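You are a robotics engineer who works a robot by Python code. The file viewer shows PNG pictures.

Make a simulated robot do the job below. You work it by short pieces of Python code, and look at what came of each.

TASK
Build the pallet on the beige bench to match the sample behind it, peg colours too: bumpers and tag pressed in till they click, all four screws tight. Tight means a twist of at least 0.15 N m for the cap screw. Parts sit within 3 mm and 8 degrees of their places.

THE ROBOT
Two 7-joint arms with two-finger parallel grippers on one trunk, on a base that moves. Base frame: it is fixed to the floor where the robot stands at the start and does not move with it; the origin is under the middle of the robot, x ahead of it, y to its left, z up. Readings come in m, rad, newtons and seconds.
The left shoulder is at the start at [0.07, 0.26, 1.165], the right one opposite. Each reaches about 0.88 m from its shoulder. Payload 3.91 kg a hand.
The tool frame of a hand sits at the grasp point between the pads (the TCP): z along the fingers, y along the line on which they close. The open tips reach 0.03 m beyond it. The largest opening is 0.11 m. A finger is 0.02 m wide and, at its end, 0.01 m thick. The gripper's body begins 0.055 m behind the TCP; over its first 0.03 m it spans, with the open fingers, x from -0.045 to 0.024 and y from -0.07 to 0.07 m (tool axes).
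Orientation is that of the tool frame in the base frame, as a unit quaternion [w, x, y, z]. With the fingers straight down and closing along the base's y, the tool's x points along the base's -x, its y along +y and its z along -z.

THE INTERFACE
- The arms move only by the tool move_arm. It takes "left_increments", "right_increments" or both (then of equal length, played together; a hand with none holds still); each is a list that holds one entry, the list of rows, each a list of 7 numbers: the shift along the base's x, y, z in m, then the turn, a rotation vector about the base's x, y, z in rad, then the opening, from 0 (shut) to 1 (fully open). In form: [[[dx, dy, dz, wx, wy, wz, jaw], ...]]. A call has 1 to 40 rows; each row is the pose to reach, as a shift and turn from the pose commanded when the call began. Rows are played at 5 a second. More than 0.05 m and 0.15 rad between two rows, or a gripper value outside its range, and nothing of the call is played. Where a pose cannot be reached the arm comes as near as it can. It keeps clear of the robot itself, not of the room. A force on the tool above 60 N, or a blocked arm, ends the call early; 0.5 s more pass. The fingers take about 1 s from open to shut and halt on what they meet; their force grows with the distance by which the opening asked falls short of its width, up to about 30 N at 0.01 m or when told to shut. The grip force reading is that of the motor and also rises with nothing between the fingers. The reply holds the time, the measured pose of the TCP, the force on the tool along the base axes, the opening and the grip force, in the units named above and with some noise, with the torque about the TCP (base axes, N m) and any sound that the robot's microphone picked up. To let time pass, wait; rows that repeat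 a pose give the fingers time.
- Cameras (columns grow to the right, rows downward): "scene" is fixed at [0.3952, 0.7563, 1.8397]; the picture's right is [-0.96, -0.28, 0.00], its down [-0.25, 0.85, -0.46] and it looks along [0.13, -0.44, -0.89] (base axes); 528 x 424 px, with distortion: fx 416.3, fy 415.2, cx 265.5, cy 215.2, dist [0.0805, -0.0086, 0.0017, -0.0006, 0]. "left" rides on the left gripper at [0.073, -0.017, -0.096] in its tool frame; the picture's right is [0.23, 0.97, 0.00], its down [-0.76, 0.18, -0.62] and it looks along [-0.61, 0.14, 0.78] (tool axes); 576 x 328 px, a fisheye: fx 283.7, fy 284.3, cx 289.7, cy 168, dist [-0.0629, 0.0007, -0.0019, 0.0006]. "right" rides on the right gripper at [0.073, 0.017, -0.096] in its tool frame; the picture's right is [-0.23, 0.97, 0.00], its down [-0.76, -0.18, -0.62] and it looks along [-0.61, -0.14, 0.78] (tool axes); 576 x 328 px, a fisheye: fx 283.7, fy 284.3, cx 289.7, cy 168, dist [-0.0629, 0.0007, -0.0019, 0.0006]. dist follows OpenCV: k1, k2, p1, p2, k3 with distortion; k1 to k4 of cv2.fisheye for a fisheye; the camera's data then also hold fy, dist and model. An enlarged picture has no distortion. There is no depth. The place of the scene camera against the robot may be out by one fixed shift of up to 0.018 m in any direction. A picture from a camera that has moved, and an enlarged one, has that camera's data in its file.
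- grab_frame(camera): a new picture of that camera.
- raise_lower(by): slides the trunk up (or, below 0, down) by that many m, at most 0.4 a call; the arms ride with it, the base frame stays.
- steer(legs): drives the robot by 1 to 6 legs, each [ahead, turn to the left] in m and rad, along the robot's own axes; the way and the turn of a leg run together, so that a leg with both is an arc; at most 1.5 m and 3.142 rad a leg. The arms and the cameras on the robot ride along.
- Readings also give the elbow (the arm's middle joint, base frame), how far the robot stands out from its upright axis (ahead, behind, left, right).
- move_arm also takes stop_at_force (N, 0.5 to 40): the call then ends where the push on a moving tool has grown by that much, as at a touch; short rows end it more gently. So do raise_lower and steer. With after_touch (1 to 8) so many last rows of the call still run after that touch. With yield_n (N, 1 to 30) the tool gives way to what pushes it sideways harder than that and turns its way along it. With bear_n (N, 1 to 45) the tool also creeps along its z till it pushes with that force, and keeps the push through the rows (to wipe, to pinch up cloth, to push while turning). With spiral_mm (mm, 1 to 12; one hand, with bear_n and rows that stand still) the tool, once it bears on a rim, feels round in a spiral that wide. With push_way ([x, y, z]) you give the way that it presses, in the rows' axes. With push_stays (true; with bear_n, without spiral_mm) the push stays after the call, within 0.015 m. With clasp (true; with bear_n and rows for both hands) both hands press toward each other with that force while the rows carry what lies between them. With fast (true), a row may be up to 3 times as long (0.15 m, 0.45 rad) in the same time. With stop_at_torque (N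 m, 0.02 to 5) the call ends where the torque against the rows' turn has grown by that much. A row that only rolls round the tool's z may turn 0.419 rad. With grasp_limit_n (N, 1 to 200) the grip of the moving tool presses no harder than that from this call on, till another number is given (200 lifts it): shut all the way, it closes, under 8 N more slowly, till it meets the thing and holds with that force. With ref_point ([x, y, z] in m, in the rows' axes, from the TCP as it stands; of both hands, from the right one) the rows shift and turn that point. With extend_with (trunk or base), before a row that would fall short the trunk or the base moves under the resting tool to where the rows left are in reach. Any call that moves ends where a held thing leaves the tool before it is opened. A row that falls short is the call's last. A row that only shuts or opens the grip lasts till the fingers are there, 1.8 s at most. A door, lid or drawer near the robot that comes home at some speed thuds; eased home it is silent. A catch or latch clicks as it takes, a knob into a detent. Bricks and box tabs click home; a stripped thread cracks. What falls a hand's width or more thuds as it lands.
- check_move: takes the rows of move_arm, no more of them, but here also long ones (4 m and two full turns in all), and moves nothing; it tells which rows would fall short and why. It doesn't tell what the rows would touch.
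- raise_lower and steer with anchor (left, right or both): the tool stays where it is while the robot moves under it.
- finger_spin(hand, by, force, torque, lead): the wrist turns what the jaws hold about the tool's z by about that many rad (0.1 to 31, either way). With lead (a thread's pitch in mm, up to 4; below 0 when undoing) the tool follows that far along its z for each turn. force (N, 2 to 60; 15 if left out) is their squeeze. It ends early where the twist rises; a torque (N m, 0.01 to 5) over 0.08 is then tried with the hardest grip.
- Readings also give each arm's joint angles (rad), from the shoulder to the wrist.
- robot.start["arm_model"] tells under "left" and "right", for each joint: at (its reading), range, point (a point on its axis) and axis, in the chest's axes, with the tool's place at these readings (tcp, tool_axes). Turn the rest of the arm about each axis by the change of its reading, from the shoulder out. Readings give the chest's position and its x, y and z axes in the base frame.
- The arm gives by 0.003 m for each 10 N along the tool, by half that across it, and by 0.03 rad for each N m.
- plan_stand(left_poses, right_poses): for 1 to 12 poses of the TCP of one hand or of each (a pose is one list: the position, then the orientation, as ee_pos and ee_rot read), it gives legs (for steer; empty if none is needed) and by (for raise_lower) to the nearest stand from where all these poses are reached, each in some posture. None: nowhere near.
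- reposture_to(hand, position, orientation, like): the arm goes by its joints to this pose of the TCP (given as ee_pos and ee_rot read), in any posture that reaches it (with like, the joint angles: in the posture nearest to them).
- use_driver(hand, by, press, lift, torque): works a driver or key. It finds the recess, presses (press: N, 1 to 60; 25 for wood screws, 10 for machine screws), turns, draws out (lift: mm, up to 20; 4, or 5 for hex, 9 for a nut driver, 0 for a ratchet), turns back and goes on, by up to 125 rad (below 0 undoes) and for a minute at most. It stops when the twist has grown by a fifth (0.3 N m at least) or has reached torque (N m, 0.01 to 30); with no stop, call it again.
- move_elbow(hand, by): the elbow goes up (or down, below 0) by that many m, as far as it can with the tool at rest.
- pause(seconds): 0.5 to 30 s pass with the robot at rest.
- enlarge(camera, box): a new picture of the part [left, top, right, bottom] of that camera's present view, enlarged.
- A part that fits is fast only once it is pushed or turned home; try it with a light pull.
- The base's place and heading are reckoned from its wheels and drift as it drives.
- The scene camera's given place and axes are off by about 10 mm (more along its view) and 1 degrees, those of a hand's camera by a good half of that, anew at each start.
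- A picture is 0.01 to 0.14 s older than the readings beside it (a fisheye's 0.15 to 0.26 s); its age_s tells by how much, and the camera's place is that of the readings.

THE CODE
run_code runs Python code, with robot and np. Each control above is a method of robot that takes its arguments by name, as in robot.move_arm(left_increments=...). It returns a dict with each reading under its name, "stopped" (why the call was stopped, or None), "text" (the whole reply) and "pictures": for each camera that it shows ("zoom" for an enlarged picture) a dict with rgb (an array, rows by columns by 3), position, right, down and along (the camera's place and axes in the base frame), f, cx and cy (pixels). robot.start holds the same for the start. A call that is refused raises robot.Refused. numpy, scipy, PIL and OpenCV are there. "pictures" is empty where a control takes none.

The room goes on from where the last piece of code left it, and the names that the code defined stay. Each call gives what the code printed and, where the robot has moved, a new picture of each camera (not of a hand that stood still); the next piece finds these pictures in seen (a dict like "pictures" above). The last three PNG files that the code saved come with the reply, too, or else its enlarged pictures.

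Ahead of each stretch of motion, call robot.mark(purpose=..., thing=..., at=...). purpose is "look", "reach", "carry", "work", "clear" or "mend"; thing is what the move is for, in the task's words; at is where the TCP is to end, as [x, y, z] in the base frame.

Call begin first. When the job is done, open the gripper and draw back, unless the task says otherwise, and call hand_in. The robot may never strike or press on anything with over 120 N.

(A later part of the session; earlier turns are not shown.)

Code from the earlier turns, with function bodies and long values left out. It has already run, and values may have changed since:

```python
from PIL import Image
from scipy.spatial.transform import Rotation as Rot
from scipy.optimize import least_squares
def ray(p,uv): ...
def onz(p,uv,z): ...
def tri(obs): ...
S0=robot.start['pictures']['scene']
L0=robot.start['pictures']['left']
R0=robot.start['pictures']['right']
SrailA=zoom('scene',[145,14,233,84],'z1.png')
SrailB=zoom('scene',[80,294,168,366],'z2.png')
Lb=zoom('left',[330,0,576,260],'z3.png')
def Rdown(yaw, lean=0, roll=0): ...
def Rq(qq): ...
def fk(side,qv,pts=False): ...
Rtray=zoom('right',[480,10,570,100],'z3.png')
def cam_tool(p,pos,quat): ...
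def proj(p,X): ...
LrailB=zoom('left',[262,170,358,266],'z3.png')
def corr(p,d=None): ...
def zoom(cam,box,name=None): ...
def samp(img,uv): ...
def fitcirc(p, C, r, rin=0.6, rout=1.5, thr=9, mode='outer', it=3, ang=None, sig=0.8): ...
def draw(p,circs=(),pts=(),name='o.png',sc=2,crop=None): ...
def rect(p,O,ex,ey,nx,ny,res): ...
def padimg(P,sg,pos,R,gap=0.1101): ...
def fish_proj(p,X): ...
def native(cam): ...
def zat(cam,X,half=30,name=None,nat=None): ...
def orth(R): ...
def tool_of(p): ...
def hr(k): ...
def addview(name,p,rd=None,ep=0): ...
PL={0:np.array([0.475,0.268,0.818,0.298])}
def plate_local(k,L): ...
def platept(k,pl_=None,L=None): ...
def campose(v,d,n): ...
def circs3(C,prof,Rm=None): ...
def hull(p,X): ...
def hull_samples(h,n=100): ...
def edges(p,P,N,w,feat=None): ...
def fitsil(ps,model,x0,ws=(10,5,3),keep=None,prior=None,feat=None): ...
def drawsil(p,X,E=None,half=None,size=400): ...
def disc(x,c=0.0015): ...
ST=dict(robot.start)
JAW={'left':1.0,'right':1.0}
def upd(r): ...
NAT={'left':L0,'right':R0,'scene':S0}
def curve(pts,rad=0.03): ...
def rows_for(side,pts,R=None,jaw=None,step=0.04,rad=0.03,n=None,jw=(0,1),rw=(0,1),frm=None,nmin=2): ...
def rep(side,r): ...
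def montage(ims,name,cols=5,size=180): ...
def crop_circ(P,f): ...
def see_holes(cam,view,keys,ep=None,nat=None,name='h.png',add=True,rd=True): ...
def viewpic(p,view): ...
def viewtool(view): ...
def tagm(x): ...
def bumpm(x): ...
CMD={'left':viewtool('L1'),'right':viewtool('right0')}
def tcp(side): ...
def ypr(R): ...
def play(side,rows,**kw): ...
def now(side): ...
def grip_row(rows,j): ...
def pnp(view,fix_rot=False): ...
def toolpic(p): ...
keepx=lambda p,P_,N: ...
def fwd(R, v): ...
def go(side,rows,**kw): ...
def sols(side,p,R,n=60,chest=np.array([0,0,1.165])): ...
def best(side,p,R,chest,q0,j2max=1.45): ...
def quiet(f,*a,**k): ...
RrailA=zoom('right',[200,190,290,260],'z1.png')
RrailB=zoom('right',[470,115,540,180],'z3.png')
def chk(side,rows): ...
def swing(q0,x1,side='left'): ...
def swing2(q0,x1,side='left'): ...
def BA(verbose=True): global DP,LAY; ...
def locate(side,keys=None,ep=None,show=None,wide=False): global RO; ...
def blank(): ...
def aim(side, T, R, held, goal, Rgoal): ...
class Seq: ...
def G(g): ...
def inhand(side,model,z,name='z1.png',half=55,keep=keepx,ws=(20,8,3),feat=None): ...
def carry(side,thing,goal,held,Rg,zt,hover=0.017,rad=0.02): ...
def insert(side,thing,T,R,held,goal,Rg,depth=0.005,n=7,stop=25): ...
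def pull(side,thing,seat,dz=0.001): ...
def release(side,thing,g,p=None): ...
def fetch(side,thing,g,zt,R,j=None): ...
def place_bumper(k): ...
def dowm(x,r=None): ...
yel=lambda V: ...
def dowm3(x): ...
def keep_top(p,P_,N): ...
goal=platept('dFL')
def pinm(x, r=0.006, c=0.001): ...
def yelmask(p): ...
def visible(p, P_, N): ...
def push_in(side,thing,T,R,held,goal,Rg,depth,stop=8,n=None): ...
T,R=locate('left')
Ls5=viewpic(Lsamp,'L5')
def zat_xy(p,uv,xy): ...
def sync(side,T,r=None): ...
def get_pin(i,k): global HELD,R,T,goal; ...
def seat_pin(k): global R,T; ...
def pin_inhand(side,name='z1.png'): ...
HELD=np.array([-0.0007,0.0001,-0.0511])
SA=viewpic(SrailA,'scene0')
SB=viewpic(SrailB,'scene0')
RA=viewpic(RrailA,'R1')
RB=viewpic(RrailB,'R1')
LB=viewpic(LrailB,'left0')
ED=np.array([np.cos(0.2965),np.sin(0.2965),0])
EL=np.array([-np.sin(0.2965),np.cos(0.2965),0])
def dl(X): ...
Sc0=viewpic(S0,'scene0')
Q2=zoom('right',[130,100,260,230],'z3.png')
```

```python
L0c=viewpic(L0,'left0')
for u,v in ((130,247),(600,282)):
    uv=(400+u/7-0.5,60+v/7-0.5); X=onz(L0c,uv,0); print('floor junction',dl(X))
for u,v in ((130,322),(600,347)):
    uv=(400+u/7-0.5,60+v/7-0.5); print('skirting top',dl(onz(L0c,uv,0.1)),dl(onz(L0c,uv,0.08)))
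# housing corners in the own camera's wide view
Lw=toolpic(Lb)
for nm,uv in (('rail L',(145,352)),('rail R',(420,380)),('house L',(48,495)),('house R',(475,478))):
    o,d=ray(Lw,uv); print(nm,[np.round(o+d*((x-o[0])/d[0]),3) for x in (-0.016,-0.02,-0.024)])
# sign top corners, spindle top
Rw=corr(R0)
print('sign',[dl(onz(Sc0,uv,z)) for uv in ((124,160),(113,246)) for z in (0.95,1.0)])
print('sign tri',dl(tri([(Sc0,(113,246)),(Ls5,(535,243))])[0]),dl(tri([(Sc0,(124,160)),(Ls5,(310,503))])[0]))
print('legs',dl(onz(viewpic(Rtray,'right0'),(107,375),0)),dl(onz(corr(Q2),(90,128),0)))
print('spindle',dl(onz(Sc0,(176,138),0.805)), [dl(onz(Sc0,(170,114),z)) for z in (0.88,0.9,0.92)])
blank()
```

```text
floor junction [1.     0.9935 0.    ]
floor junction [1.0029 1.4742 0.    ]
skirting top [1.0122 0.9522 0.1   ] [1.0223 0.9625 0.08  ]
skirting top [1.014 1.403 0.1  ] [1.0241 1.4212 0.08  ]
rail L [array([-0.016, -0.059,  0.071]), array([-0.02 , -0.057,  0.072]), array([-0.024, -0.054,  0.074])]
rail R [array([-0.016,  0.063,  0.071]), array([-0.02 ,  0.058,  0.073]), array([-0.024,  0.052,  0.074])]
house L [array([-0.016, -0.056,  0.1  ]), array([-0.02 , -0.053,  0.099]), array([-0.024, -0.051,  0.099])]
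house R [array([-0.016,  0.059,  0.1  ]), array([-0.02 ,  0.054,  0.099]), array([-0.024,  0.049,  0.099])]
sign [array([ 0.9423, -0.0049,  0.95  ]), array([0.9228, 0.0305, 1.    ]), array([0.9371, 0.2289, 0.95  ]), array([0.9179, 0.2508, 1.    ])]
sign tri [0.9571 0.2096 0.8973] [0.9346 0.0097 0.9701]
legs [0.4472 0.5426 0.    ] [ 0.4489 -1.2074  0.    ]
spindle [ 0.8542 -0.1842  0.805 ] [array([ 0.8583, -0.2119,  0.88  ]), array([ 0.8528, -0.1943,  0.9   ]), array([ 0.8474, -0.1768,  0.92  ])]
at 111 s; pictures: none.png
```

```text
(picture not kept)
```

```python
def show(side,nm,D,Lt,p,yaw,h=1.325):
    pp=np.array([p[0]-D,p[1]-Lt,p[2]]); sg=1 if side=='left' else -1; out=None
    for j7 in (-1.5,0,1.5):
        x,e,mg,el=best(side,pp,Rdown(yaw),np.array([0,0,h]),np.array([1.3,0.5,-2.0,1.5,-1.0,0,j7]))
        if out is None or e<out[1]-1e-4: out=(x,e,mg,el)
    x,e,mg,el=out; print('  ',side,nm,np.round(pp,3),np.round(x,2),round(e,4),round(mg,2),np.round(el,2))
for D,Lt in ((0.29,0.0),(0.29,0.04),(0.31,0.02)):
    print('in',D,Lt); show('left','B',D,Lt,[0.9335,0.3837,0.835],-1.703); show('right','A',D,Lt,[0.8348,-0.5515,0.835],np.pi-0.146)
for D,Lt in ((0.15,0.0),(0.15,0.04),(0.2,0.0),(0.29,0.0)):
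    print('work',D,Lt)
    show('left','railL',D,Lt,[0.531,0.155,0.86],np.pi); show('left','pegR',D,Lt,[0.52,0.079,0.87],np.pi); show('left','yellow',D,Lt,[0.551,0.483,0.85],np.pi)
    show('right','railR',D,Lt,[0.531,0.079,0.86],np.pi); show('right','sFL',D,Lt,[0.565,0.155,0.87],np.pi); show('right','sNL',D,Lt,[0.497,0.155,0.87],np.pi); show('right','scr',D,Lt,[0.551,-0.23,0.86],np.pi)
```

```text
in 0.29 0.0
   left B [0.644 0.384 0.835] [ 1.28  0.27 -2.26  0.42 -0.92  0.52  0.3 ] 0.0001 0.31 [0.42 0.34 1.2 ]
   right A [ 0.545 -0.552  0.835] [ 1.26  0.76 -1.98  0.8  -0.95  0.25 -1.26] 0.0 0.52 [ 0.35 -0.5   1.22]
in 0.29 0.04
   left B [0.644 0.344 0.835] [ 1.29  0.25 -2.15  0.49 -0.98  0.4   0.32] 0.0 0.41 [0.42 0.33 1.2 ]
   right A [ 0.545 -0.592  0.835] [ 1.23  0.71 -2.06  0.56 -0.93  0.42 -1.37] 0.0 0.5 [ 0.35 -0.49  1.21]
in 0.31 0.02
   left B [0.624 0.364 0.835] [ 1.3   0.39 -2.04  0.71 -0.99  0.24  0.32] 0.0 0.47 [0.41 0.38 1.22]
   right A [ 0.525 -0.572  0.835] [ 1.25  0.83 -1.97  0.85 -0.94  0.22 -1.28] 0.0 0.53 [ 0.33 -0.52  1.23]
work 0.15 0.0
   left railL [0.381 0.155 0.86 ] [ 1.38  0.32 -2.13  1.96 -1.05 -0.39  0.01] 0.0 0.42 [0.43 0.36 1.24]
   left pegR [0.37  0.079 0.87 ] [ 1.42  0.1  -2.14  1.91 -1.06 -0.33  0.2 ] 0.0 0.4 [0.44 0.27 1.25]
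   left yellow [0.401 0.483 0.85 ] [ 1.29  1.12 -1.98  1.7  -0.92 -0.2  -1.04] 0.0 0.43 [0.25 0.59 1.26]
   right railR [0.381 0.079 0.86 ] [ 1.3  -0.26 -1.99  1.42 -1.19 -0.21  0.12] 0.0 0.14 [ 0.41 -0.13  1.22]
   right sFL [0.415 0.155 0.87 ] [ 1.05 -0.4  -1.49  0.9  -1.44 -0.55 -0.34] 0.0071 0.0 [ 0.36 -0.08  1.16]
   right sNL [0.347 0.155 0.87 ] [ 1.07 -0.4  -1.66  1.17 -1.47 -0.47 -0.01] 0.0046 0.0 [ 0.36 -0.08  1.16]
   right scr [ 0.401 -0.23   0.86 ] [ 1.38  0.55 -2.1   1.95 -1.03 -0.37 -0.23] 0.0 0.43 [ 0.4  -0.43  1.24]
work 0.15 0.04
   left railL [0.381 0.115 0.86 ] [ 1.39  0.21 -2.13  1.91 -1.05 -0.36  0.09] 0.0 0.42 [0.44 0.31 1.24]
   left pegR [0.37  0.039 0.87 ] [ 1.41 -0.   -2.12  1.83 -1.07 -0.29  0.24] 0.0 0.39 [0.44 0.23 1.25]
   left yellow [0.401 0.443 0.85 ] [ 1.29  1.06 -1.98  1.77 -0.94 -0.26 -0.92] 0.0 0.49 [0.27 0.58 1.25]
   right railR [0.381 0.039 0.86 ] [ 1.34 -0.18 -2.05  1.56 -1.14 -0.22  0.17] 0.0 0.23 [ 0.42 -0.17  1.23]
   right sFL [0.415 0.115 0.87 ] [ 1.28 -0.35 -1.92  1.16 -1.24 -0.15 -0.04] 0.0001 0.05 [ 0.4  -0.1   1.22]
   right sNL [0.347 0.115 0.87 ] [ 1.27 -0.36 -1.94  1.4  -1.26 -0.24  0.2 ] 0.0001 0.04 [ 0.4  -0.1   1.21]
   right scr [ 0.401 -0.27   0.86 ] [ 1.37  0.66 -2.08  1.95 -1.02 -0.38 -0.34] 0.0 0.44 [ 0.38 -0.47  1.25]
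work 0.2 0.0
   left railL [0.331 0.155 0.86 ] [ 1.36  0.3  -2.17  2.1  -1.08 -0.5   0.17] 0.0 0.39 [0.43 0.35 1.23]
   left pegR [0.32  0.079 0.87 ] [ 1.39  0.05 -2.17  2.04 -1.09 -0.43  0.37] 0.0 0.38 [0.44 0.25 1.24]
   left yellow [0.351 0.483 0.85 ] [ 1.26  1.22 -2.01  1.84 -0.88 -0.29 -1.02] 0.0 0.33 [0.22 0.61 1.26]
   right railR [0.331 0.079 0.86 ] [ 1.28 -0.29 -2.01  1.56 -1.22 -0.28  0.29] 0.0 0.11 [ 0.41 -0.13  1.21]
   right sFL [0.365 0.155 0.87 ] [ 1.06 -0.4  -1.62  1.09 -1.47 -0.48 -0.09] 0.0042 0.0 [ 0.36 -0.08  1.16]
   right sNL [0.297 0.155 0.87 ] [ 1.05 -0.4  -1.73  1.34 -1.47 -0.47  0.18] 0.0092 0.0 [ 0.36 -0.08  1.15]
   right scr [ 0.351 -0.23   0.86 ] [ 1.34  0.56 -2.12  2.1  -1.06 -0.49 -0.11] 0.0 0.41 [ 0.39 -0.44  1.23]
work 0.29 0.0
   left railL [0.241 0.155 0.86 ] [ 1.28  0.15 -2.28  2.31 -1.17 -0.71  0.55] 0.0 0.2 [0.43 0.29 1.2 ]
   left pegR [0.23  0.079 0.87 ] [ 1.32 -0.12 -2.25  2.24 -1.19 -0.59  0.76] 0.0 0.28 [0.43 0.19 1.21]
   left yellow [0.261 0.483 0.85 ] [ 1.21  1.38 -2.1   2.05 -0.77 -0.43 -1.06] 0.0 0.17 [0.16 0.63 1.28]
   right railR [0.241 0.079 0.86 ] [ 1.2  -0.38 -2.04  1.74 -1.31 -0.39  0.58] 0.0001 0.03 [ 0.38 -0.1   1.19]
   right sFL [0.275 0.155 0.87 ] [ 1.04 -0.4  -1.76  1.41 -1.47 -0.48  0.25] 0.0125 0.0 [ 0.36 -0.08  1.15]
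   right sNL [0.207 0.155 0.87 ] [ 0.97 -0.4  -1.81  1.58 -1.47 -0.54  0.41] 0.0264 0.0 [ 0.34 -0.08  1.13]
   right scr [ 0.261 -0.23   0.86 ] [ 1.26  0.5  -2.22  2.33 -1.12 -0.73  0.18] 0.0 0.19 [ 0.39 -0.42  1.2 ]
at 111 s; pictures: none, as the robot has not moved
```

```python
T,R=now('right'); CMD['right']=(T,Rdown(0))
tl=np.array([0.58,0.384,0.97]); tr_=np.array([0.50,-0.55,0.97])
sl=Seq('left'); sl.path([sl.p+[0,0,0.07],tl],Rdown(-1.703),G(0.05),rad=0.04,n=16,jw=(0.2,1),rw=(0.25,1))
sr=Seq('right'); sr.path([[0.45,-0.3,1.12],tr_],Rdown(np.pi-0.146),G(0.05),rad=0.2,n=32)
def both(sl,sr,check_only=False,**kw):
    n=max(len(sl.rows),len(sr.rows))
    for s in (sl,sr):
        while len(s.rows)<n: s.row()
    t=robot.check_move(left_increments=[sl.rows],right_increments=[sr.rows])['text']
    if check_only: return t
    if not t.startswith('every row'): raise RuntimeError(t)
    r=upd(robot.move_arm(left_increments=[sl.rows],right_increments=[sr.rows],**kw))
    for s in (sl,sr): CMD[s.side]=(s.p,s.R); JAW[s.side]=s.j; rep(s.side,r); print(r[s.side+'_joint angles'])
    return r
print(np.abs(np.diff([[0]*7]+sr.rows,axis=0)).max(0),both(sl,sr,True))
```

```text
right now [0.3159 0.0307 1.3127] [-0.0004 -0.0009  0.0012] minus cmd [ 0.3322 -2.5236 -0.0465] [ 0.3252 -0.8129 -0.5149]
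[0.0099 0.0272 0.0161 0.     0.     0.1402 0.9984] right hand would fall short: row 9, 10, 11, 12, 13, 14, 15, 16, 17, 18, 19, 20, 21, 22, 23, 24, 25, 26, 27, 28, 29, 30, 31, 32 (row 9: joint 1, 3, 7 at its end (1 is at the shoulder); short by 0.021 m and 0.087 rad; another posture of the arm reaches the last pose; with extend_with the robot looks for a place from which the rows are in reach)
at 111 s; pictures: scene
```

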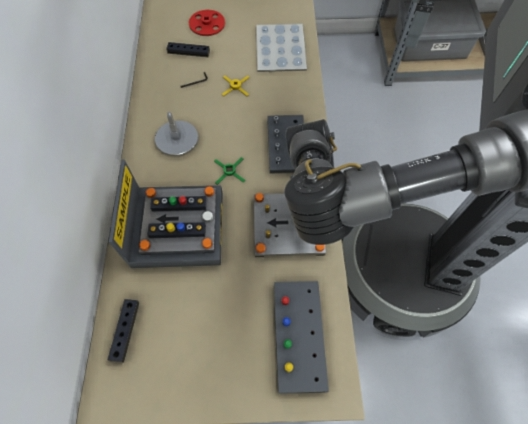

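```python
def with_yaw(s,i0,dyaw,Rend,rw=(0,1),lin=False):
    # overwrite the turn of rows i0.. by an unwrapped turn about z
    n=len(s.rows)-i0; w0=np.array(s.rows[i0-1][3:6]) if i0 else np.zeros(3)
    for k in range(n):
        u=np.clip(((k+1)/n-rw[0])/(rw[1]-rw[0]),0,1)
        if lin:
            a=0.15; u=(u*u/(2*a) if u<a else (u-a/2 if u<1-a else 1-a-(1-u)**2/(2*a)))/(1-a)
        else: u=u*u*(3-2*u)
        s.rows[i0+k][3:6]=[float(v) for v in w0+np.array([0,0,dyaw*u])]
    s.R=Rot.from_rotvec(s.rows[-1][3:6])*s.R0; return s
for via in ([0.45,-0.3,1.12],[0.45,-0.2,1.05],[0.42,-0.1,1.08]):
    sl=Seq('left'); sl.path([sl.p+[0,0,0.07],tl],Rdown(-1.703),G(0.05),rad=0.04,n=16,jw=(0.2,1),rw=(0.25,1))
    sr=Seq('right'); sr.path([via,tr_],None,G(0.05),rad=0.2,n=27); with_yaw(sr,0,-np.pi-0.146,None,lin=True)
    print(via,np.abs(np.diff([[0]*7]+sr.rows,axis=0)).max(0),both(sl,sr,True))
```

```text
[0.45, -0.3, 1.12] [0.0118 0.0322 0.019  0.     0.     0.1433 0.9978] every row is in reach
[0.45, -0.2, 1.05] [0.0127 0.0353 0.0247 0.     0.     0.1433 0.9978] every row is in reach
[0.42, -0.1, 1.08] [0.0121 0.0378 0.0255 0.     0.     0.1433 0.9978] every row is in reach
at 111 s; pictures: scene
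```

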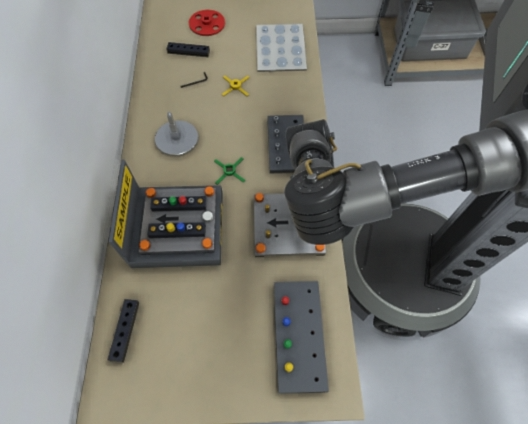

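```python
sl=Seq('left'); sl.path([sl.p+[0,0,0.07],tl],Rdown(-1.703),G(0.05),rad=0.04,n=16,jw=(0.2,1),rw=(0.25,1))
sr=Seq('right'); sr.path([[0.45,-0.3,1.10],tr_],None,G(0.05),rad=0.2,n=27); with_yaw(sr,0,-np.pi-0.146,None,lin=True)
robot.mark(purpose='reach',thing='rails',at=tl.tolist())
r=both(sl,sr); print(r['stands out'],r['left_elbow'],r['right_elbow'])
Q=zoom('scene',[243,185,335,265],'z1.png')
```

```text
left t 116.7 pos [0.58, 0.3836, 0.9707] ypr [-1.7096 -0.0045 -0.0039] F [-0.2, 0.2, 0.6] T [-0.01, 0.02, 0.0] gap 0.0496 0.0 stop None ["left joints allow a turn about the tool's z of: [3.665, -2.618]", "right joints allow a turn about the tool's z of: [4.189, -2.094]"]
[1.618, 0.688, -1.998, 1.344, -1.192, 0.127, 0.532]
right t 116.7 pos [0.5004, -0.548, 0.9699] ypr [ 2.9954 -0.0063 -0.0036] F [-0.8, 0.0, -0.5] T [-0.01, 0.02, -0.03] gap 0.0502 0.0 stop None ["left joints allow a turn about the tool's z of: [3.665, -2.618]", "right joints allow a turn about the tool's z of: [4.189, -2.094]"]
[1.717, 1.038, -2.164, 1.407, -1.122, 0.15, -1.044]
[0.64, 0.284, 0.559, 0.648] [0.3804, 0.478, 1.3198] [0.2834, -0.5738, 1.3313]
at 117 s; pictures: scene, right, left, z1.png
```

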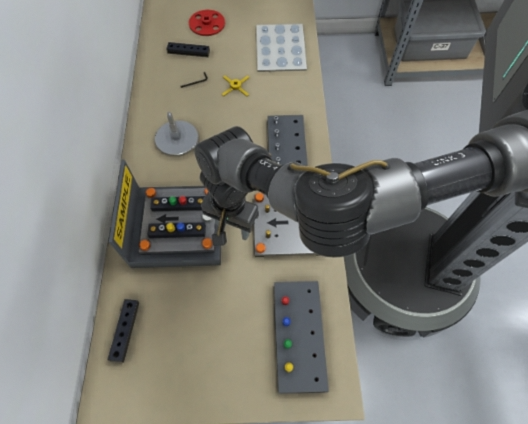

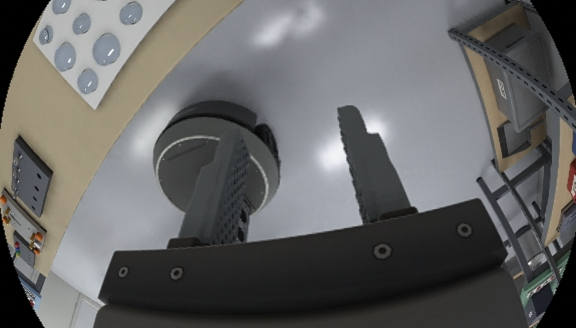

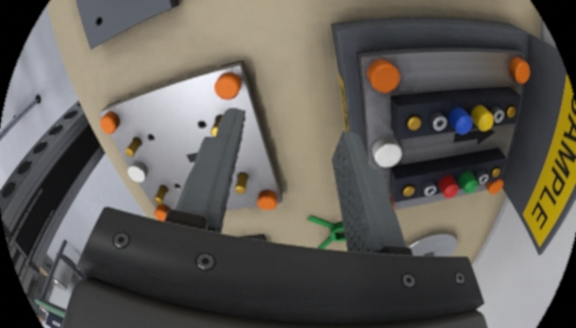

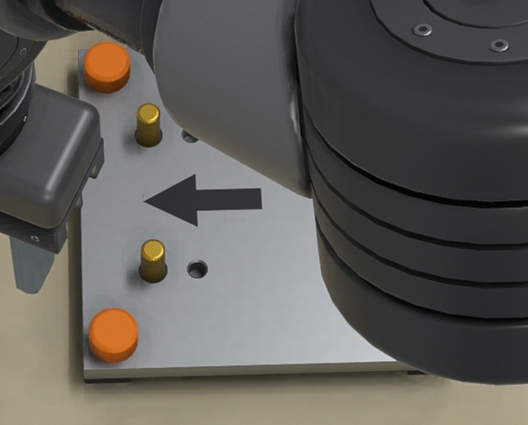

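```python
Lsamp2=corr(zoom('left',[360,50,535,215],'z1.png'))
robot.mark(purpose='reach',thing='rails',at=(0.885*ED+0.384*EL+[0,0,0.97]).tolist())
r=upd(robot.steer(legs=[[0,0.2965],[0.305,0]])); print(r['text'])
```

```text
time: 120.2
left_ee_pos: [0.7292, 0.627, 0.9702]
left_ee_rot: [0.0, 0.647, 0.763, -0.003]
left_contact_force: [0.6, 0.6, -0.5]
left_torque: [0.03, 0.0, -0.01]
left_finger_gap: 0.0496
left_finger_force: 0.0
left_joint angles: [1.618, 0.688, -1.998, 1.344, -1.192, 0.126, 0.532]
left_elbow: [0.5063, 0.6557, 1.3198]
right_ee_pos: [0.9284, -0.2851, 0.9689]
right_ee_rot: [-0.001, 0.997, 0.077, -0.002]
right_contact_force: [0.4, -0.4, 0.2]
right_torque: [-0.03, 0.01, 0.01]
right_finger_gap: 0.0502
right_finger_force: 0.0
right_joint angles: [1.717, 1.038, -2.162, 1.407, -1.124, 0.15, -1.044]
right_elbow: [0.7298, -0.3745, 1.3294]
trunk travel left (down, up): [-0.827, 0.113]
robot x, y, heading: [0.2909, 0.0881, 0.307]
stands out: [0.64, 0.284, 0.559, 0.648]
chest position: [0.2903, 0.0891, 1.3181]
chest axes: [[0.9547, 0.2976, -0.0015], [-0.2976, 0.9547, 0.0001], [0.0014, 0.0004, 1.0]]
at 120 s; pictures: scene, right, left, z1.png
```

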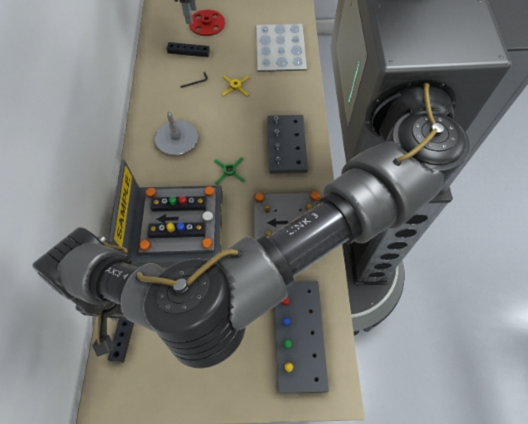

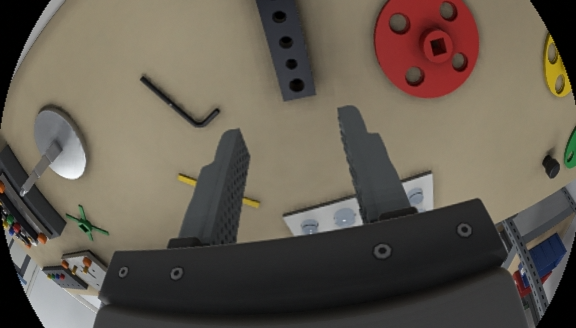

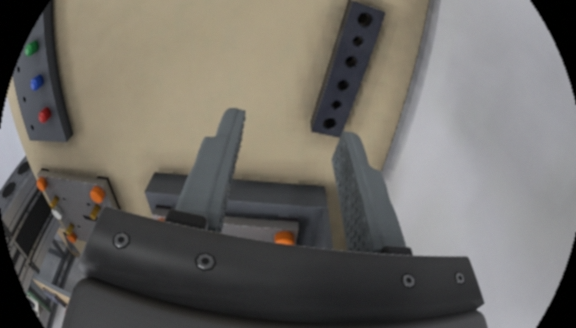

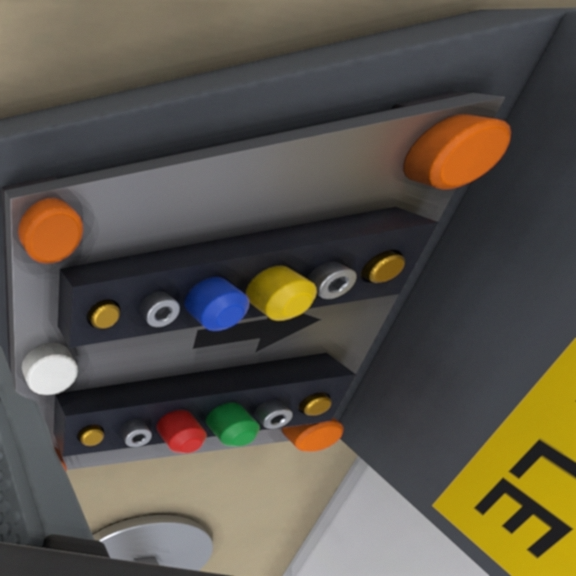

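```python
TL_,RL_=now('left'); TR_,RR_=now('right')
cB=np.array([0.7807,0.6397,0.819]); cA=np.array([0.9595,-0.2835,0.819])
def railpts(c,yaw,hl=0.07,hw=0.015): 
    u=np.array([np.cos(yaw),np.sin(yaw),0]); v=np.array([-u[1],u[0],0]); return np.array([c+a*u+b*v for a,b in ((hl,hw),(hl,-hw),(-hl,-hw),(-hl,hw))])
PB=corr(zoom('left',[290,0,410,145])); PA=corr(zoom('right',[230,0,340,110]))
def bright(p,g=0.55): return dict(p,rgb=(255*(p['rgb']/255.)**g).astype(np.uint8))
draw(bright(PB),pts=railpts(cB,-1.407),name='z1.png'); draw(bright(PA),pts=railpts(cA,0.15),name='z2.png')
```

```text
left now [0.7293 0.6286 0.9695] [-1.4075 -0.0037 -0.0052] minus cmd [149.2666 244.6034  -0.5212] [ -3.7469   5.2021 295.4484]
right now [ 0.9293 -0.2871  0.9693] [-2.9848 -0.0043 -0.0023] minus cmd [429.2948 262.8758  -0.745 ] [  2.2658   4.3572 302.7775]
at 120 s; pictures: z1.png, z2.png
```

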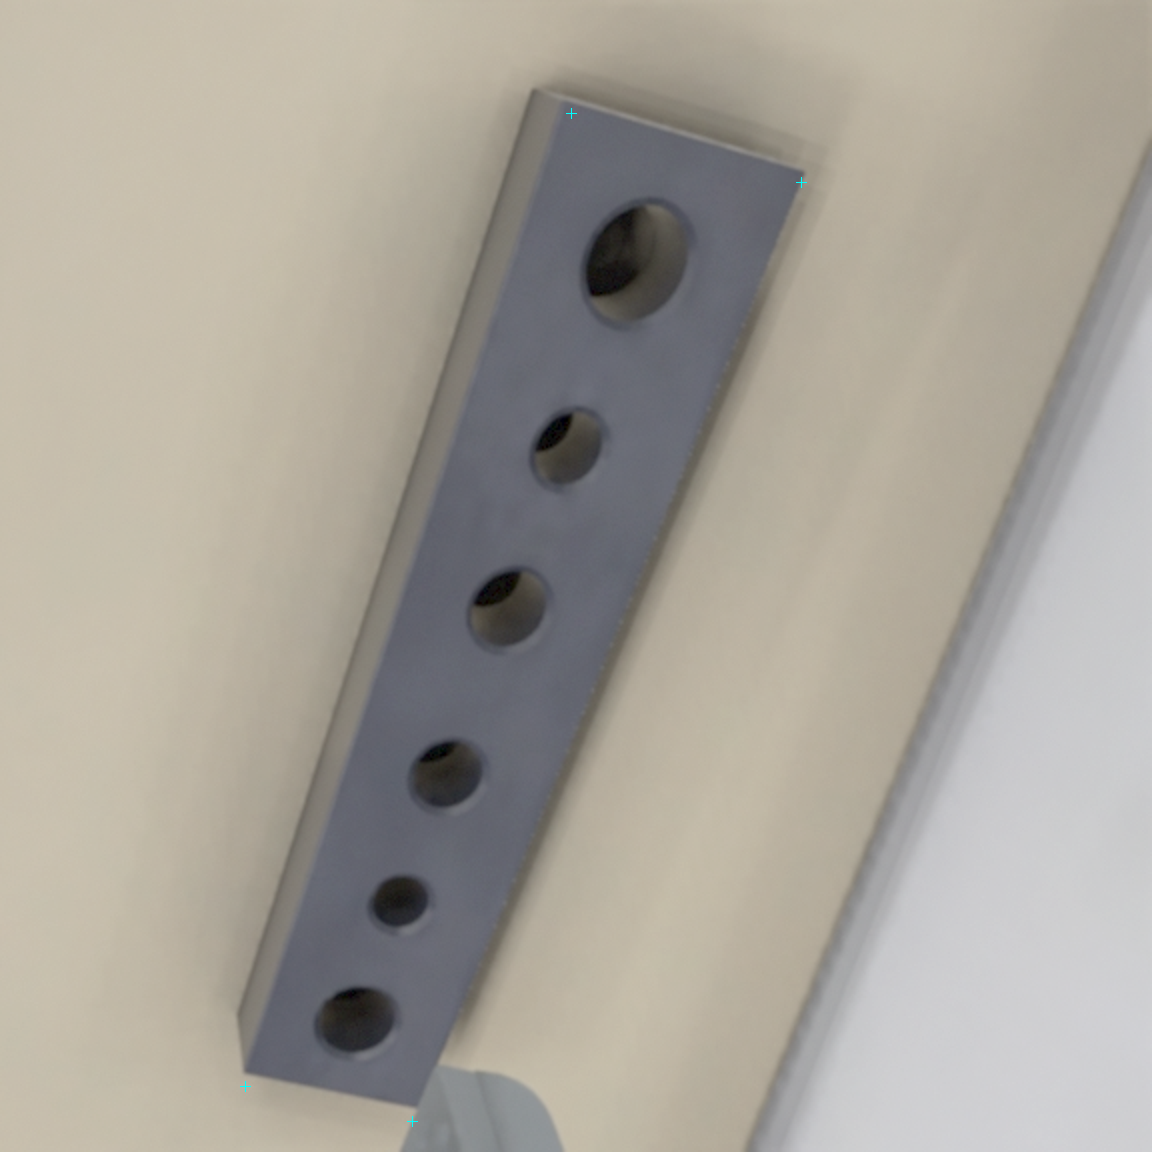

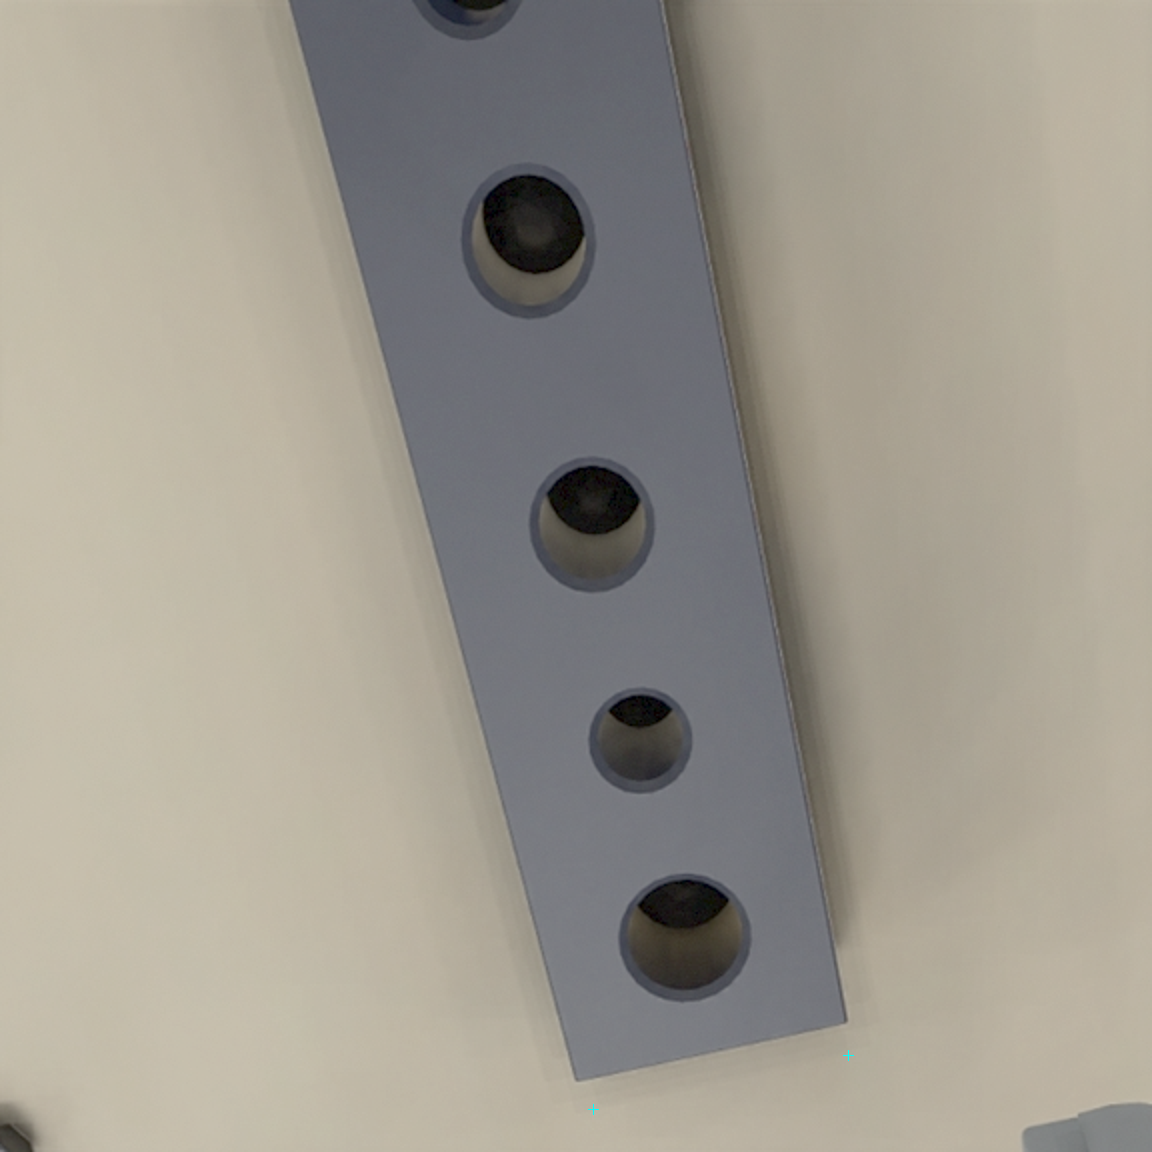

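```python
def u2(uv): return ((uv[0]+0.5)/2-0.5,(uv[1]+0.5)/2-0.5)
print('B corners',[onz(PB,u2(uv),0.819) for uv in ((566,98),(804,171),(247,1072),(419,1107))])
print('A corners',[onz(PA,u2(uv),0.819) for uv in ((577,1081),(847,1022))])
res={}
for nm,P_,hs in (('B',PB,[((639,262),.00745),((569,449),.0055),((509,610),.0063),((447,776),.0063),((400,904),.0055),((357,1021),.00745)]),('A',PA,[((528,241),.0063),((592,524),.0063),((640,740),.0055),((685,937),.00745)])):
    cs=[]
    for uv,r_ in hs:
        f=fitcirc(bright(P_),onz(P_,u2(uv),0.819),r_,0.88,1.15,thr=1.5,sig=1.2); cs.append((f['C'],f['r'])); print(nm,f['C'],round(f['r']*1e3,2),round(f['mad']*1e3,3))
    res[nm]=np.array([c for c,_ in cs]); print(np.linalg.norm(np.diff(res[nm],axis=0),axis=1)*1e3)
    draw(bright(P_),cs,name=nm+'.png',sc=1)
```

```text
B corners [array([0.7531, 0.7073, 0.819 ]), array([0.7837, 0.7122, 0.819 ]), array([0.7764, 0.5709, 0.819 ]), array([0.8066, 0.576 , 0.819 ])]
A corners [array([ 0.8916, -0.2776,  0.819 ]), array([ 0.8965, -0.3087,  0.819 ])]
B [0.7708 0.6961 0.819 ] 7.23 0.07
B [0.7744 0.6746 0.819 ] 5.38 0.032
B [0.7779 0.6536 0.819 ] 6.17 0.029
B [0.7822 0.6288 0.819 ] 5.93 0.061
B [0.7858 0.6079 0.819 ] 5.13 0.069
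B [0.7893 0.5863 0.819 ] 7.03 0.053
[21.7704 21.3016 25.1279 21.1779 21.9685]
A [ 0.9751 -0.2805  0.819 ] 6.22 0.012
A [ 0.9505 -0.2843  0.819 ] 6.22 0.012
A [ 0.9293 -0.2876  0.819 ] 5.41 0.011
A [ 0.9076 -0.291   0.819 ] 7.28 0.02
[24.9238 21.4608 21.9623]
at 120 s; pictures: B.png, A.png
```

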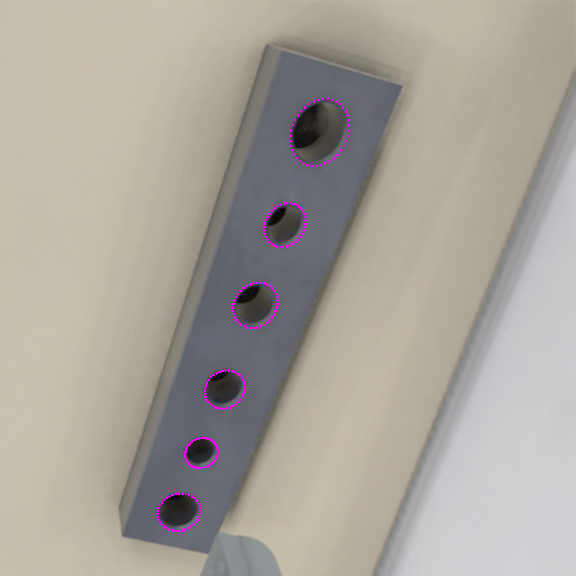

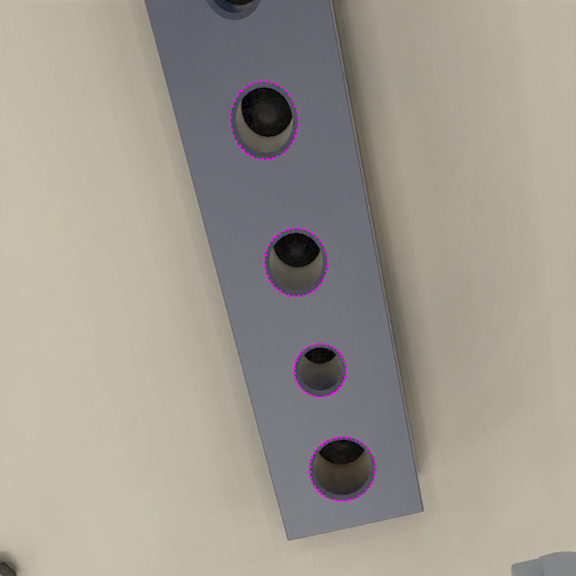

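```python
OFF=np.zeros(3)
dh=0.3025
CMD['left']=((TL_+np.array(ST['left_ee_pos']))/2*0.5+TL_*0.5,Rdown(-1.7055+0.3005)); CMD['right']=((TR_+np.array(ST['right_ee_pos']))/2*0.5+TR_*0.5,Rdown(-np.pi-0.146+0.3015))
print(ypr(Rq(ST['left_ee_rot'])),ypr(Rq(ST['right_ee_rot'])),ypr(CMD['left'][1]),ypr(CMD['right'][1]))
gB=np.array([0.7805,0.6409,0.8335]); gA=np.array([0.9627,-0.2824,0.834])
sl=Seq('left').path([gB+[0,0,0.07],gB],Rdown(-1.4039),rad=0.04,n=9).row(j=0)
sr=Seq('right').path([gA+[0,0,0.07],gA],Rdown(-2.9873),rad=0.04,n=9).row(j=0)
print(both(sl,sr,True))
```

```text
[-1.4066 -0.0039 -0.0046] [-2.9874 -0.0038 -0.0023] [-1.405  0.     0.   ] [-2.9861  0.      0.    ]
every row is in reach
at 120 s; pictures: scene
```

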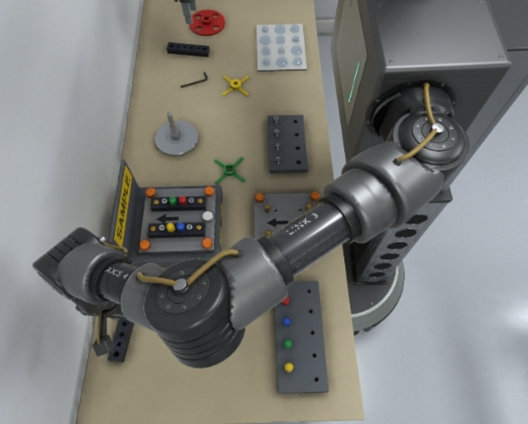

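```python
sh=np.array(ST['chest position'])+np.array(ST['chest axes']).T@np.array([0.07,0.26,0]); u=CMD['left'][0]-sh; u[2]=0; u/=np.linalg.norm(u); t_=np.array([-u[1],u[0],0])
for sg in (1,-1): print(sg,chk('left',[[*map(float,sg*0.3*t_+0.15*u),0,0,0,0.45]])[:170])
```

```text
1 left hand would fall short: row 1 (row 1: joint 3 at its end (1 is at the shoulder); short by 0.133 m and 0.0 rad; no clear posture reaches the last pose from here; it do
-1 left hand would fall short: row 1 (row 1: joint 3 at its end (1 is at the shoulder); short by 0.14 m and 0.0 rad; no clear posture reaches the last pose from here; it doe
at 120 s; pictures: scene
```

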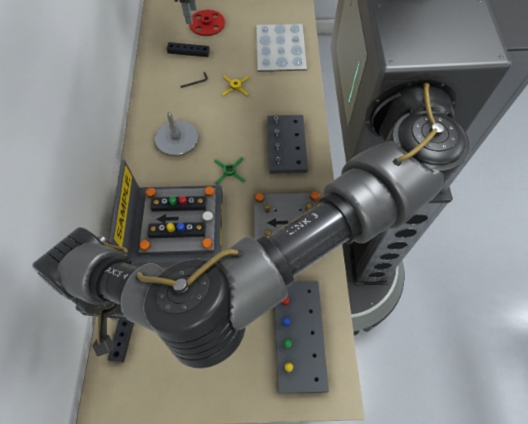

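```python
robot.mark(purpose='reach',thing='rails',at=gB.tolist())
r=both(sl,sr); print(r['stands out'])
TL_,RL_=now('left'); TR_,RR_=now('right')
```

```text
left t 123.4 pos [0.7781, 0.6387, 0.8326] ypr [-1.4066 -0.0026 -0.003 ] F [-1.0, 0.7, 0.0] T [-0.16, -0.01, 0.01] gap 0.0318 30.2 stop None ["left joints allow a turn about the tool's z of: [3.665, -3.142]", "right joints allow a turn about the tool's z of: [4.712, -2.094]"]
[1.311, 0.36, -2.117, 0.604, -0.979, 0.351, 0.281]
right t 123.4 pos [0.961, -0.2828, 0.8344] ypr [-2.9854 -0.0037 -0.0043] F [-0.3, -0.1, -0.8] T [0.02, 0.03, 0.05] gap 0.032 29.5 stop None ["left joints allow a turn about the tool's z of: [3.665, -3.142]", "right joints allow a turn about the tool's z of: [4.712, -2.094]"]
[1.346, 0.806, -2.157, 0.942, -0.852, 0.279, -1.138]
[0.692, 0.284, 0.482, 0.614]
left now [0.7788 0.6401 0.8342] [-1.4071 -0.0042 -0.0045] minus cmd [-1.73   -0.8254  0.7301] [-4.8821  3.778  -3.253 ]
right now [ 0.9621 -0.2847  0.8334] [-2.9838 -0.0032 -0.0031] minus cmd [-0.6157 -2.3018 -0.6138] [2.5712 3.6365 3.457 ]
at 123 s; pictures: scene, right, left
```

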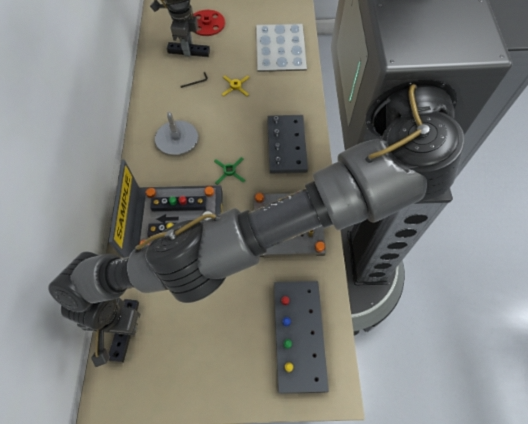

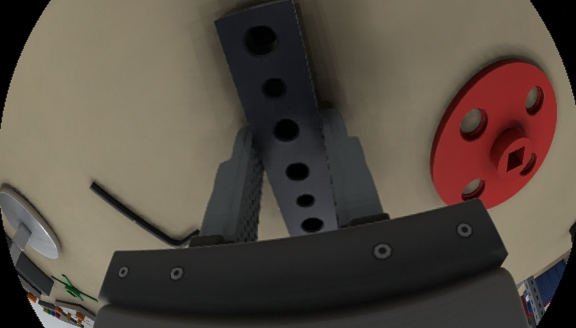

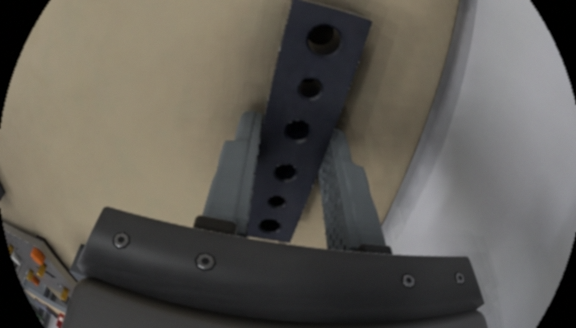

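```python
tl=gB-0.08*ED+[0,0,0.105]; tr_=gA-0.08*ED+[0,0,0.105]
sl=Seq('left').path([gB+[0,0,0.06],tl],rad=0.04,n=7); sr=Seq('right').path([gA+[0,0,0.06],tr_],rad=0.04,n=7)
robot.mark(purpose='carry',thing='rails',at=tl.tolist())
r=both(sl,sr)
assert r['left_finger_gap']>0.03 and r['right_finger_gap']>0.03 and not r['stopped']
robot.mark(purpose='carry',thing='rails',at=(0.535*ED+0.52*EL+[0,0,0.94]).tolist())
r=upd(robot.steer(legs=[[-0.16,0.35]])); print(r['text'])
```

```text
left t 125.4 pos [0.7028, 0.6168, 0.938] ypr [-1.4066 -0.0039 -0.0046] F [-0.6, -0.2, -1.4] T [0.03, 0.02, 0.03] gap 0.0318 29.8 stop None ["left joints allow a turn about the tool's z of: [3.665, -2.443]", "right joints allow a turn about the tool's z of: [4.014, -2.094]"]
[1.545, 0.737, -1.972, 1.443, -1.155, 0.038, 0.578]
right t 125.4 pos [0.8855, -0.307, 0.9413] ypr [-2.9854 -0.0057 -0.0045] F [0.0, -0.1, -2.4] T [-0.02, -0.02, 0.01] gap 0.032 30.3 stop None ["left joints allow a turn about the tool's z of: [3.665, -2.443]", "right joints allow a turn about the tool's z of: [4.014, -2.094]"]
[1.655, 1.15, -2.149, 1.539, -1.073, 0.054, -1.033]
time: 127.5
left_ee_pos: [0.3561, 0.6538, 0.9385]
left_ee_rot: [0.001, 0.504, 0.864, -0.002]
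left_contact_force: [0.2, 0.0, -2.2]
left_torque: [0.02, -0.01, 0.02]
left_finger_gap: 0.0318
left_finger_force: 29.9
left_joint angles: [1.546, 0.738, -1.97, 1.445, -1.155, 0.037, 0.579]
left_elbow: [0.1412, 0.6308, 1.2996]
right_ee_pos: [0.8459, -0.1478, 0.94]
right_ee_rot: [-0.001, 0.968, 0.251, -0.003]
right_contact_force: [0.6, 0.6, -2.9]
right_torque: [0.02, 0.04, -0.02]
right_finger_gap: 0.032
right_finger_force: 29.9
right_joint angles: [1.653, 1.148, -2.147, 1.539, -1.073, 0.052, -1.031]
right_elbow: [0.7073, -0.3056, 1.3188]
trunk travel left (down, up): [-0.83, 0.11]
robot x, y, heading: [0.1499, 0.0135, 0.655]
stands out: [0.612, 0.284, 0.573, 0.667]
chest position: [0.151, 0.0168, 1.3195]
chest axes: [[0.7937, 0.6083, -0.0013], [-0.6083, 0.7937, 0.0005], [0.0013, 0.0004, 1.0]]
at 128 s; pictures: scene, right, left
```

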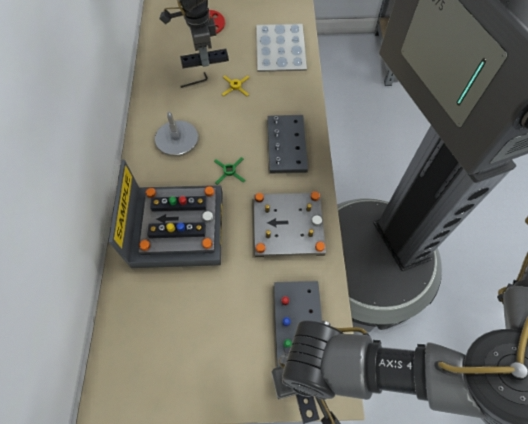

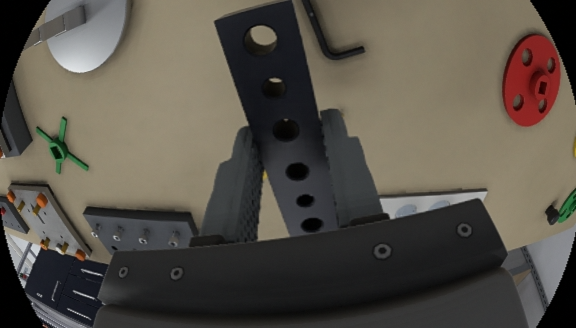

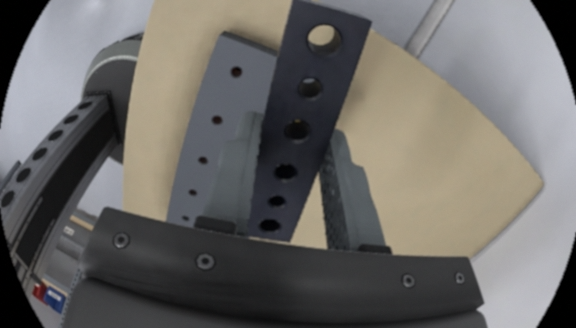

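```python
RH=[(-0.056,0.0073),(-0.034,0.00543),(-0.0125,0.00624),(0.0125,0.00624),(0.034,0.00543),(0.056,0.0073)]
def rail_inhand(side,x0=(0,0,-0.015,0,0),name=None):
    n=native(side); T,R=tool_of(n); Rr=Rot.from_matrix(R); Z=[]
    for a,r_ in RH:
        Z.append(toolpic(zat(side,T+fwd(Rr,circs3([a+x0[0],x0[1],x0[2]],[(r_,0)]).T).T,16,nat=n)))
    x=np.array(x0,float)
    def ctr(x,a): return x[:3]+Rot.from_euler('ZY',x[3:5]).apply([a,0,0])
    for ps in range(3):
        obs=[]; ims=[]
        for (a,r_),P in zip(RH,Z):
            Pb=bright(P,0.5); C=ctr(x,a); f=None
            for rin,rout in (((0.85,1.2),(0.6,1.5)) if ps==0 else ((0.88,1.12),)):
                f=fitcirc(Pb,C,r_,rin,rout,thr=1.0,it=1,sig=1.8)
                if f: f=fitcirc(Pb,f['C'],r_,0.9,1.1,thr=1.0,it=2,sig=1.8)
                if f and f['mad']<0.00009 and abs(f['r']/r_-1)<0.035: obs.append((a,P,f)); ims.append(crop_circ(Pb,f)); break
        s=least_squares(lambda x:np.r_[np.concatenate([(proj(P,ctr(x,a))[0]-f['uv'])/P['f']/0.0004 for a,P,f in obs]),np.concatenate([[(f['r']*np.linalg.norm(ctr(x,a)-P['position'])/np.linalg.norm(f['C']-P['position'])/dict(RH)[a]-1)/0.005] for a,P,f in obs]),x[4]/0.01],x,x_scale=1e-3); x=s.x
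    print(side,'rail',x*1e3,'n',[(a,round(f['r']*1e3,2),round(f['mad']*1e3,3)) for a,P,f in obs],'rms',np.sqrt(np.mean(s.fun**2)),'sd',np.sqrt(np.diag(np.linalg.inv(s.jac.T@s.jac)))*1e3)
    if name: montage(ims,name,6,200)
    return x
xL=rail_inhand('left',name='z1.png'); xR=rail_inhand('right',name='z2.png')
```

```text
left rail [ -0.1261  -0.0178 -14.3523   2.9806   4.5682] n [(-0.056, np.float64(7.34), np.float64(0.04)), (-0.034, np.float64(5.46), np.float64(0.015)), (-0.0125, np.float64(6.24), np.float64(0.017)), (0.0125, np.float64(6.24), np.float64(0.032)), (0.034, np.float64(5.41), np.float64(0.04)), (0.056, np.float64(7.31), np.float64(0.039))] rms 0.42426517484612103 sd [0.0631 0.0306 0.1205 0.6412 1.8542]
right rail [  1.3626  -0.0697 -14.7583  -3.9282   6.1897] n [(-0.056, np.float64(7.34), np.float64(0.032)), (-0.034, np.float64(5.46), np.float64(0.014)), (-0.0125, np.float64(6.24), np.float64(0.016)), (0.0125, np.float64(6.23), np.float64(0.016)), (0.034, np.float64(5.42), np.float64(0.026)), (0.056, np.float64(7.3), np.float64(0.031))] rms 0.41190657334921144 sd [0.0644 0.0293 0.1248 0.6305 1.9001]
at 128 s; pictures: z1.png, z2.png
```

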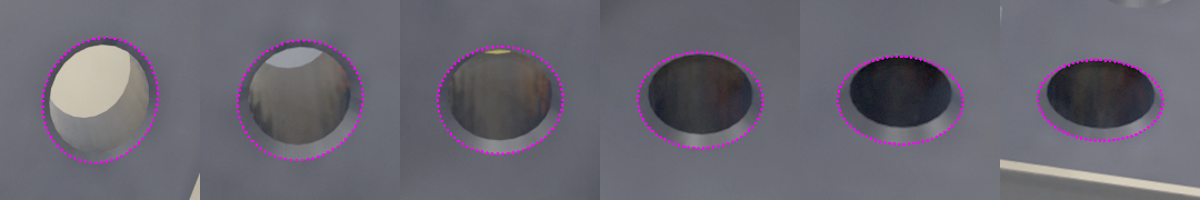

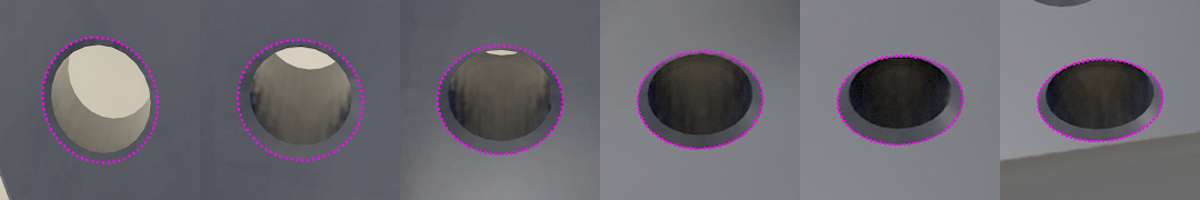

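```python
TL_,RL_=now('left'); TR_,RR_=now('right')
yl=(ypr(RL_)[0]+ypr(Rq(ST['left_ee_rot']))[0])/2; yr=(ypr(RR_)[0]+ypr(Rq(ST['right_ee_rot']))[0])/2
CMD['left']=(TL_,Rdown(yl+0.002)); CMD['right']=(TR_,Rdown(yr))
PL[1]=PL[0].copy()
def ploc(x,y,z=0,ep=None):
    p=PL[max(PL) if ep is None else ep]; c,s=np.cos(p[3]),np.sin(p[3]); return p[:3]+np.array([c*x-s*y,s*x+c*y,z])
RP=Rdown(PL[1][3]-np.pi)
HELD=np.array([xL[0],xL[1],xL[2]-0.020]); goal=ploc(0,0.038)
tg=goal-fwd(RP,HELD)+[0,0,0.035]
s=Seq('left').path([[tg[0],tg[1],0.93],tg],None,rad=0.05,n=15); with_yaw(s,0,PL[1][3]-np.pi-ypr(s.R0)[0],None,rw=(0,0.95),lin=True); s.row().row()
robot.mark(purpose='carry',thing='left rail',at=tg.tolist())
r=s.go(); print(r['left_joint angles']); T,R=now('left')
```

```text
left now [0.3557 0.6545 0.9393] [-1.0567 -0.0038 -0.0056] minus cmd [-348.2765   36.9578    0.7869] [ -5.5177   4.0084 347.168 ]
right now [ 0.8458 -0.1495  0.9403] [-2.6342 -0.0063 -0.003 ] minus cmd [-40.3408 156.3149   1.3083] [  0.793    6.9199 353.1315]
left t 131.4 pos [0.4618, 0.3027, 0.8894] ypr [-2.8425  0.0006 -0.004 ] F [-0.4, 0.0, -3.0] T [-0.01, 0.01, 0.02] gap 0.0318 30.1 stop None ["left joints allow a turn about the tool's z of: [2.967, -3.316]"]
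[1.464, 0.023, -2.065, 1.712, -1.096, -0.171, -0.25]
left now [0.4622 0.3039 0.8895] [-2.8417 -0.0026 -0.0037] minus cmd [-0.4452  0.3136  1.2616] [2.8188 3.5551 3.4237]
at 131 s; pictures: scene, left
```

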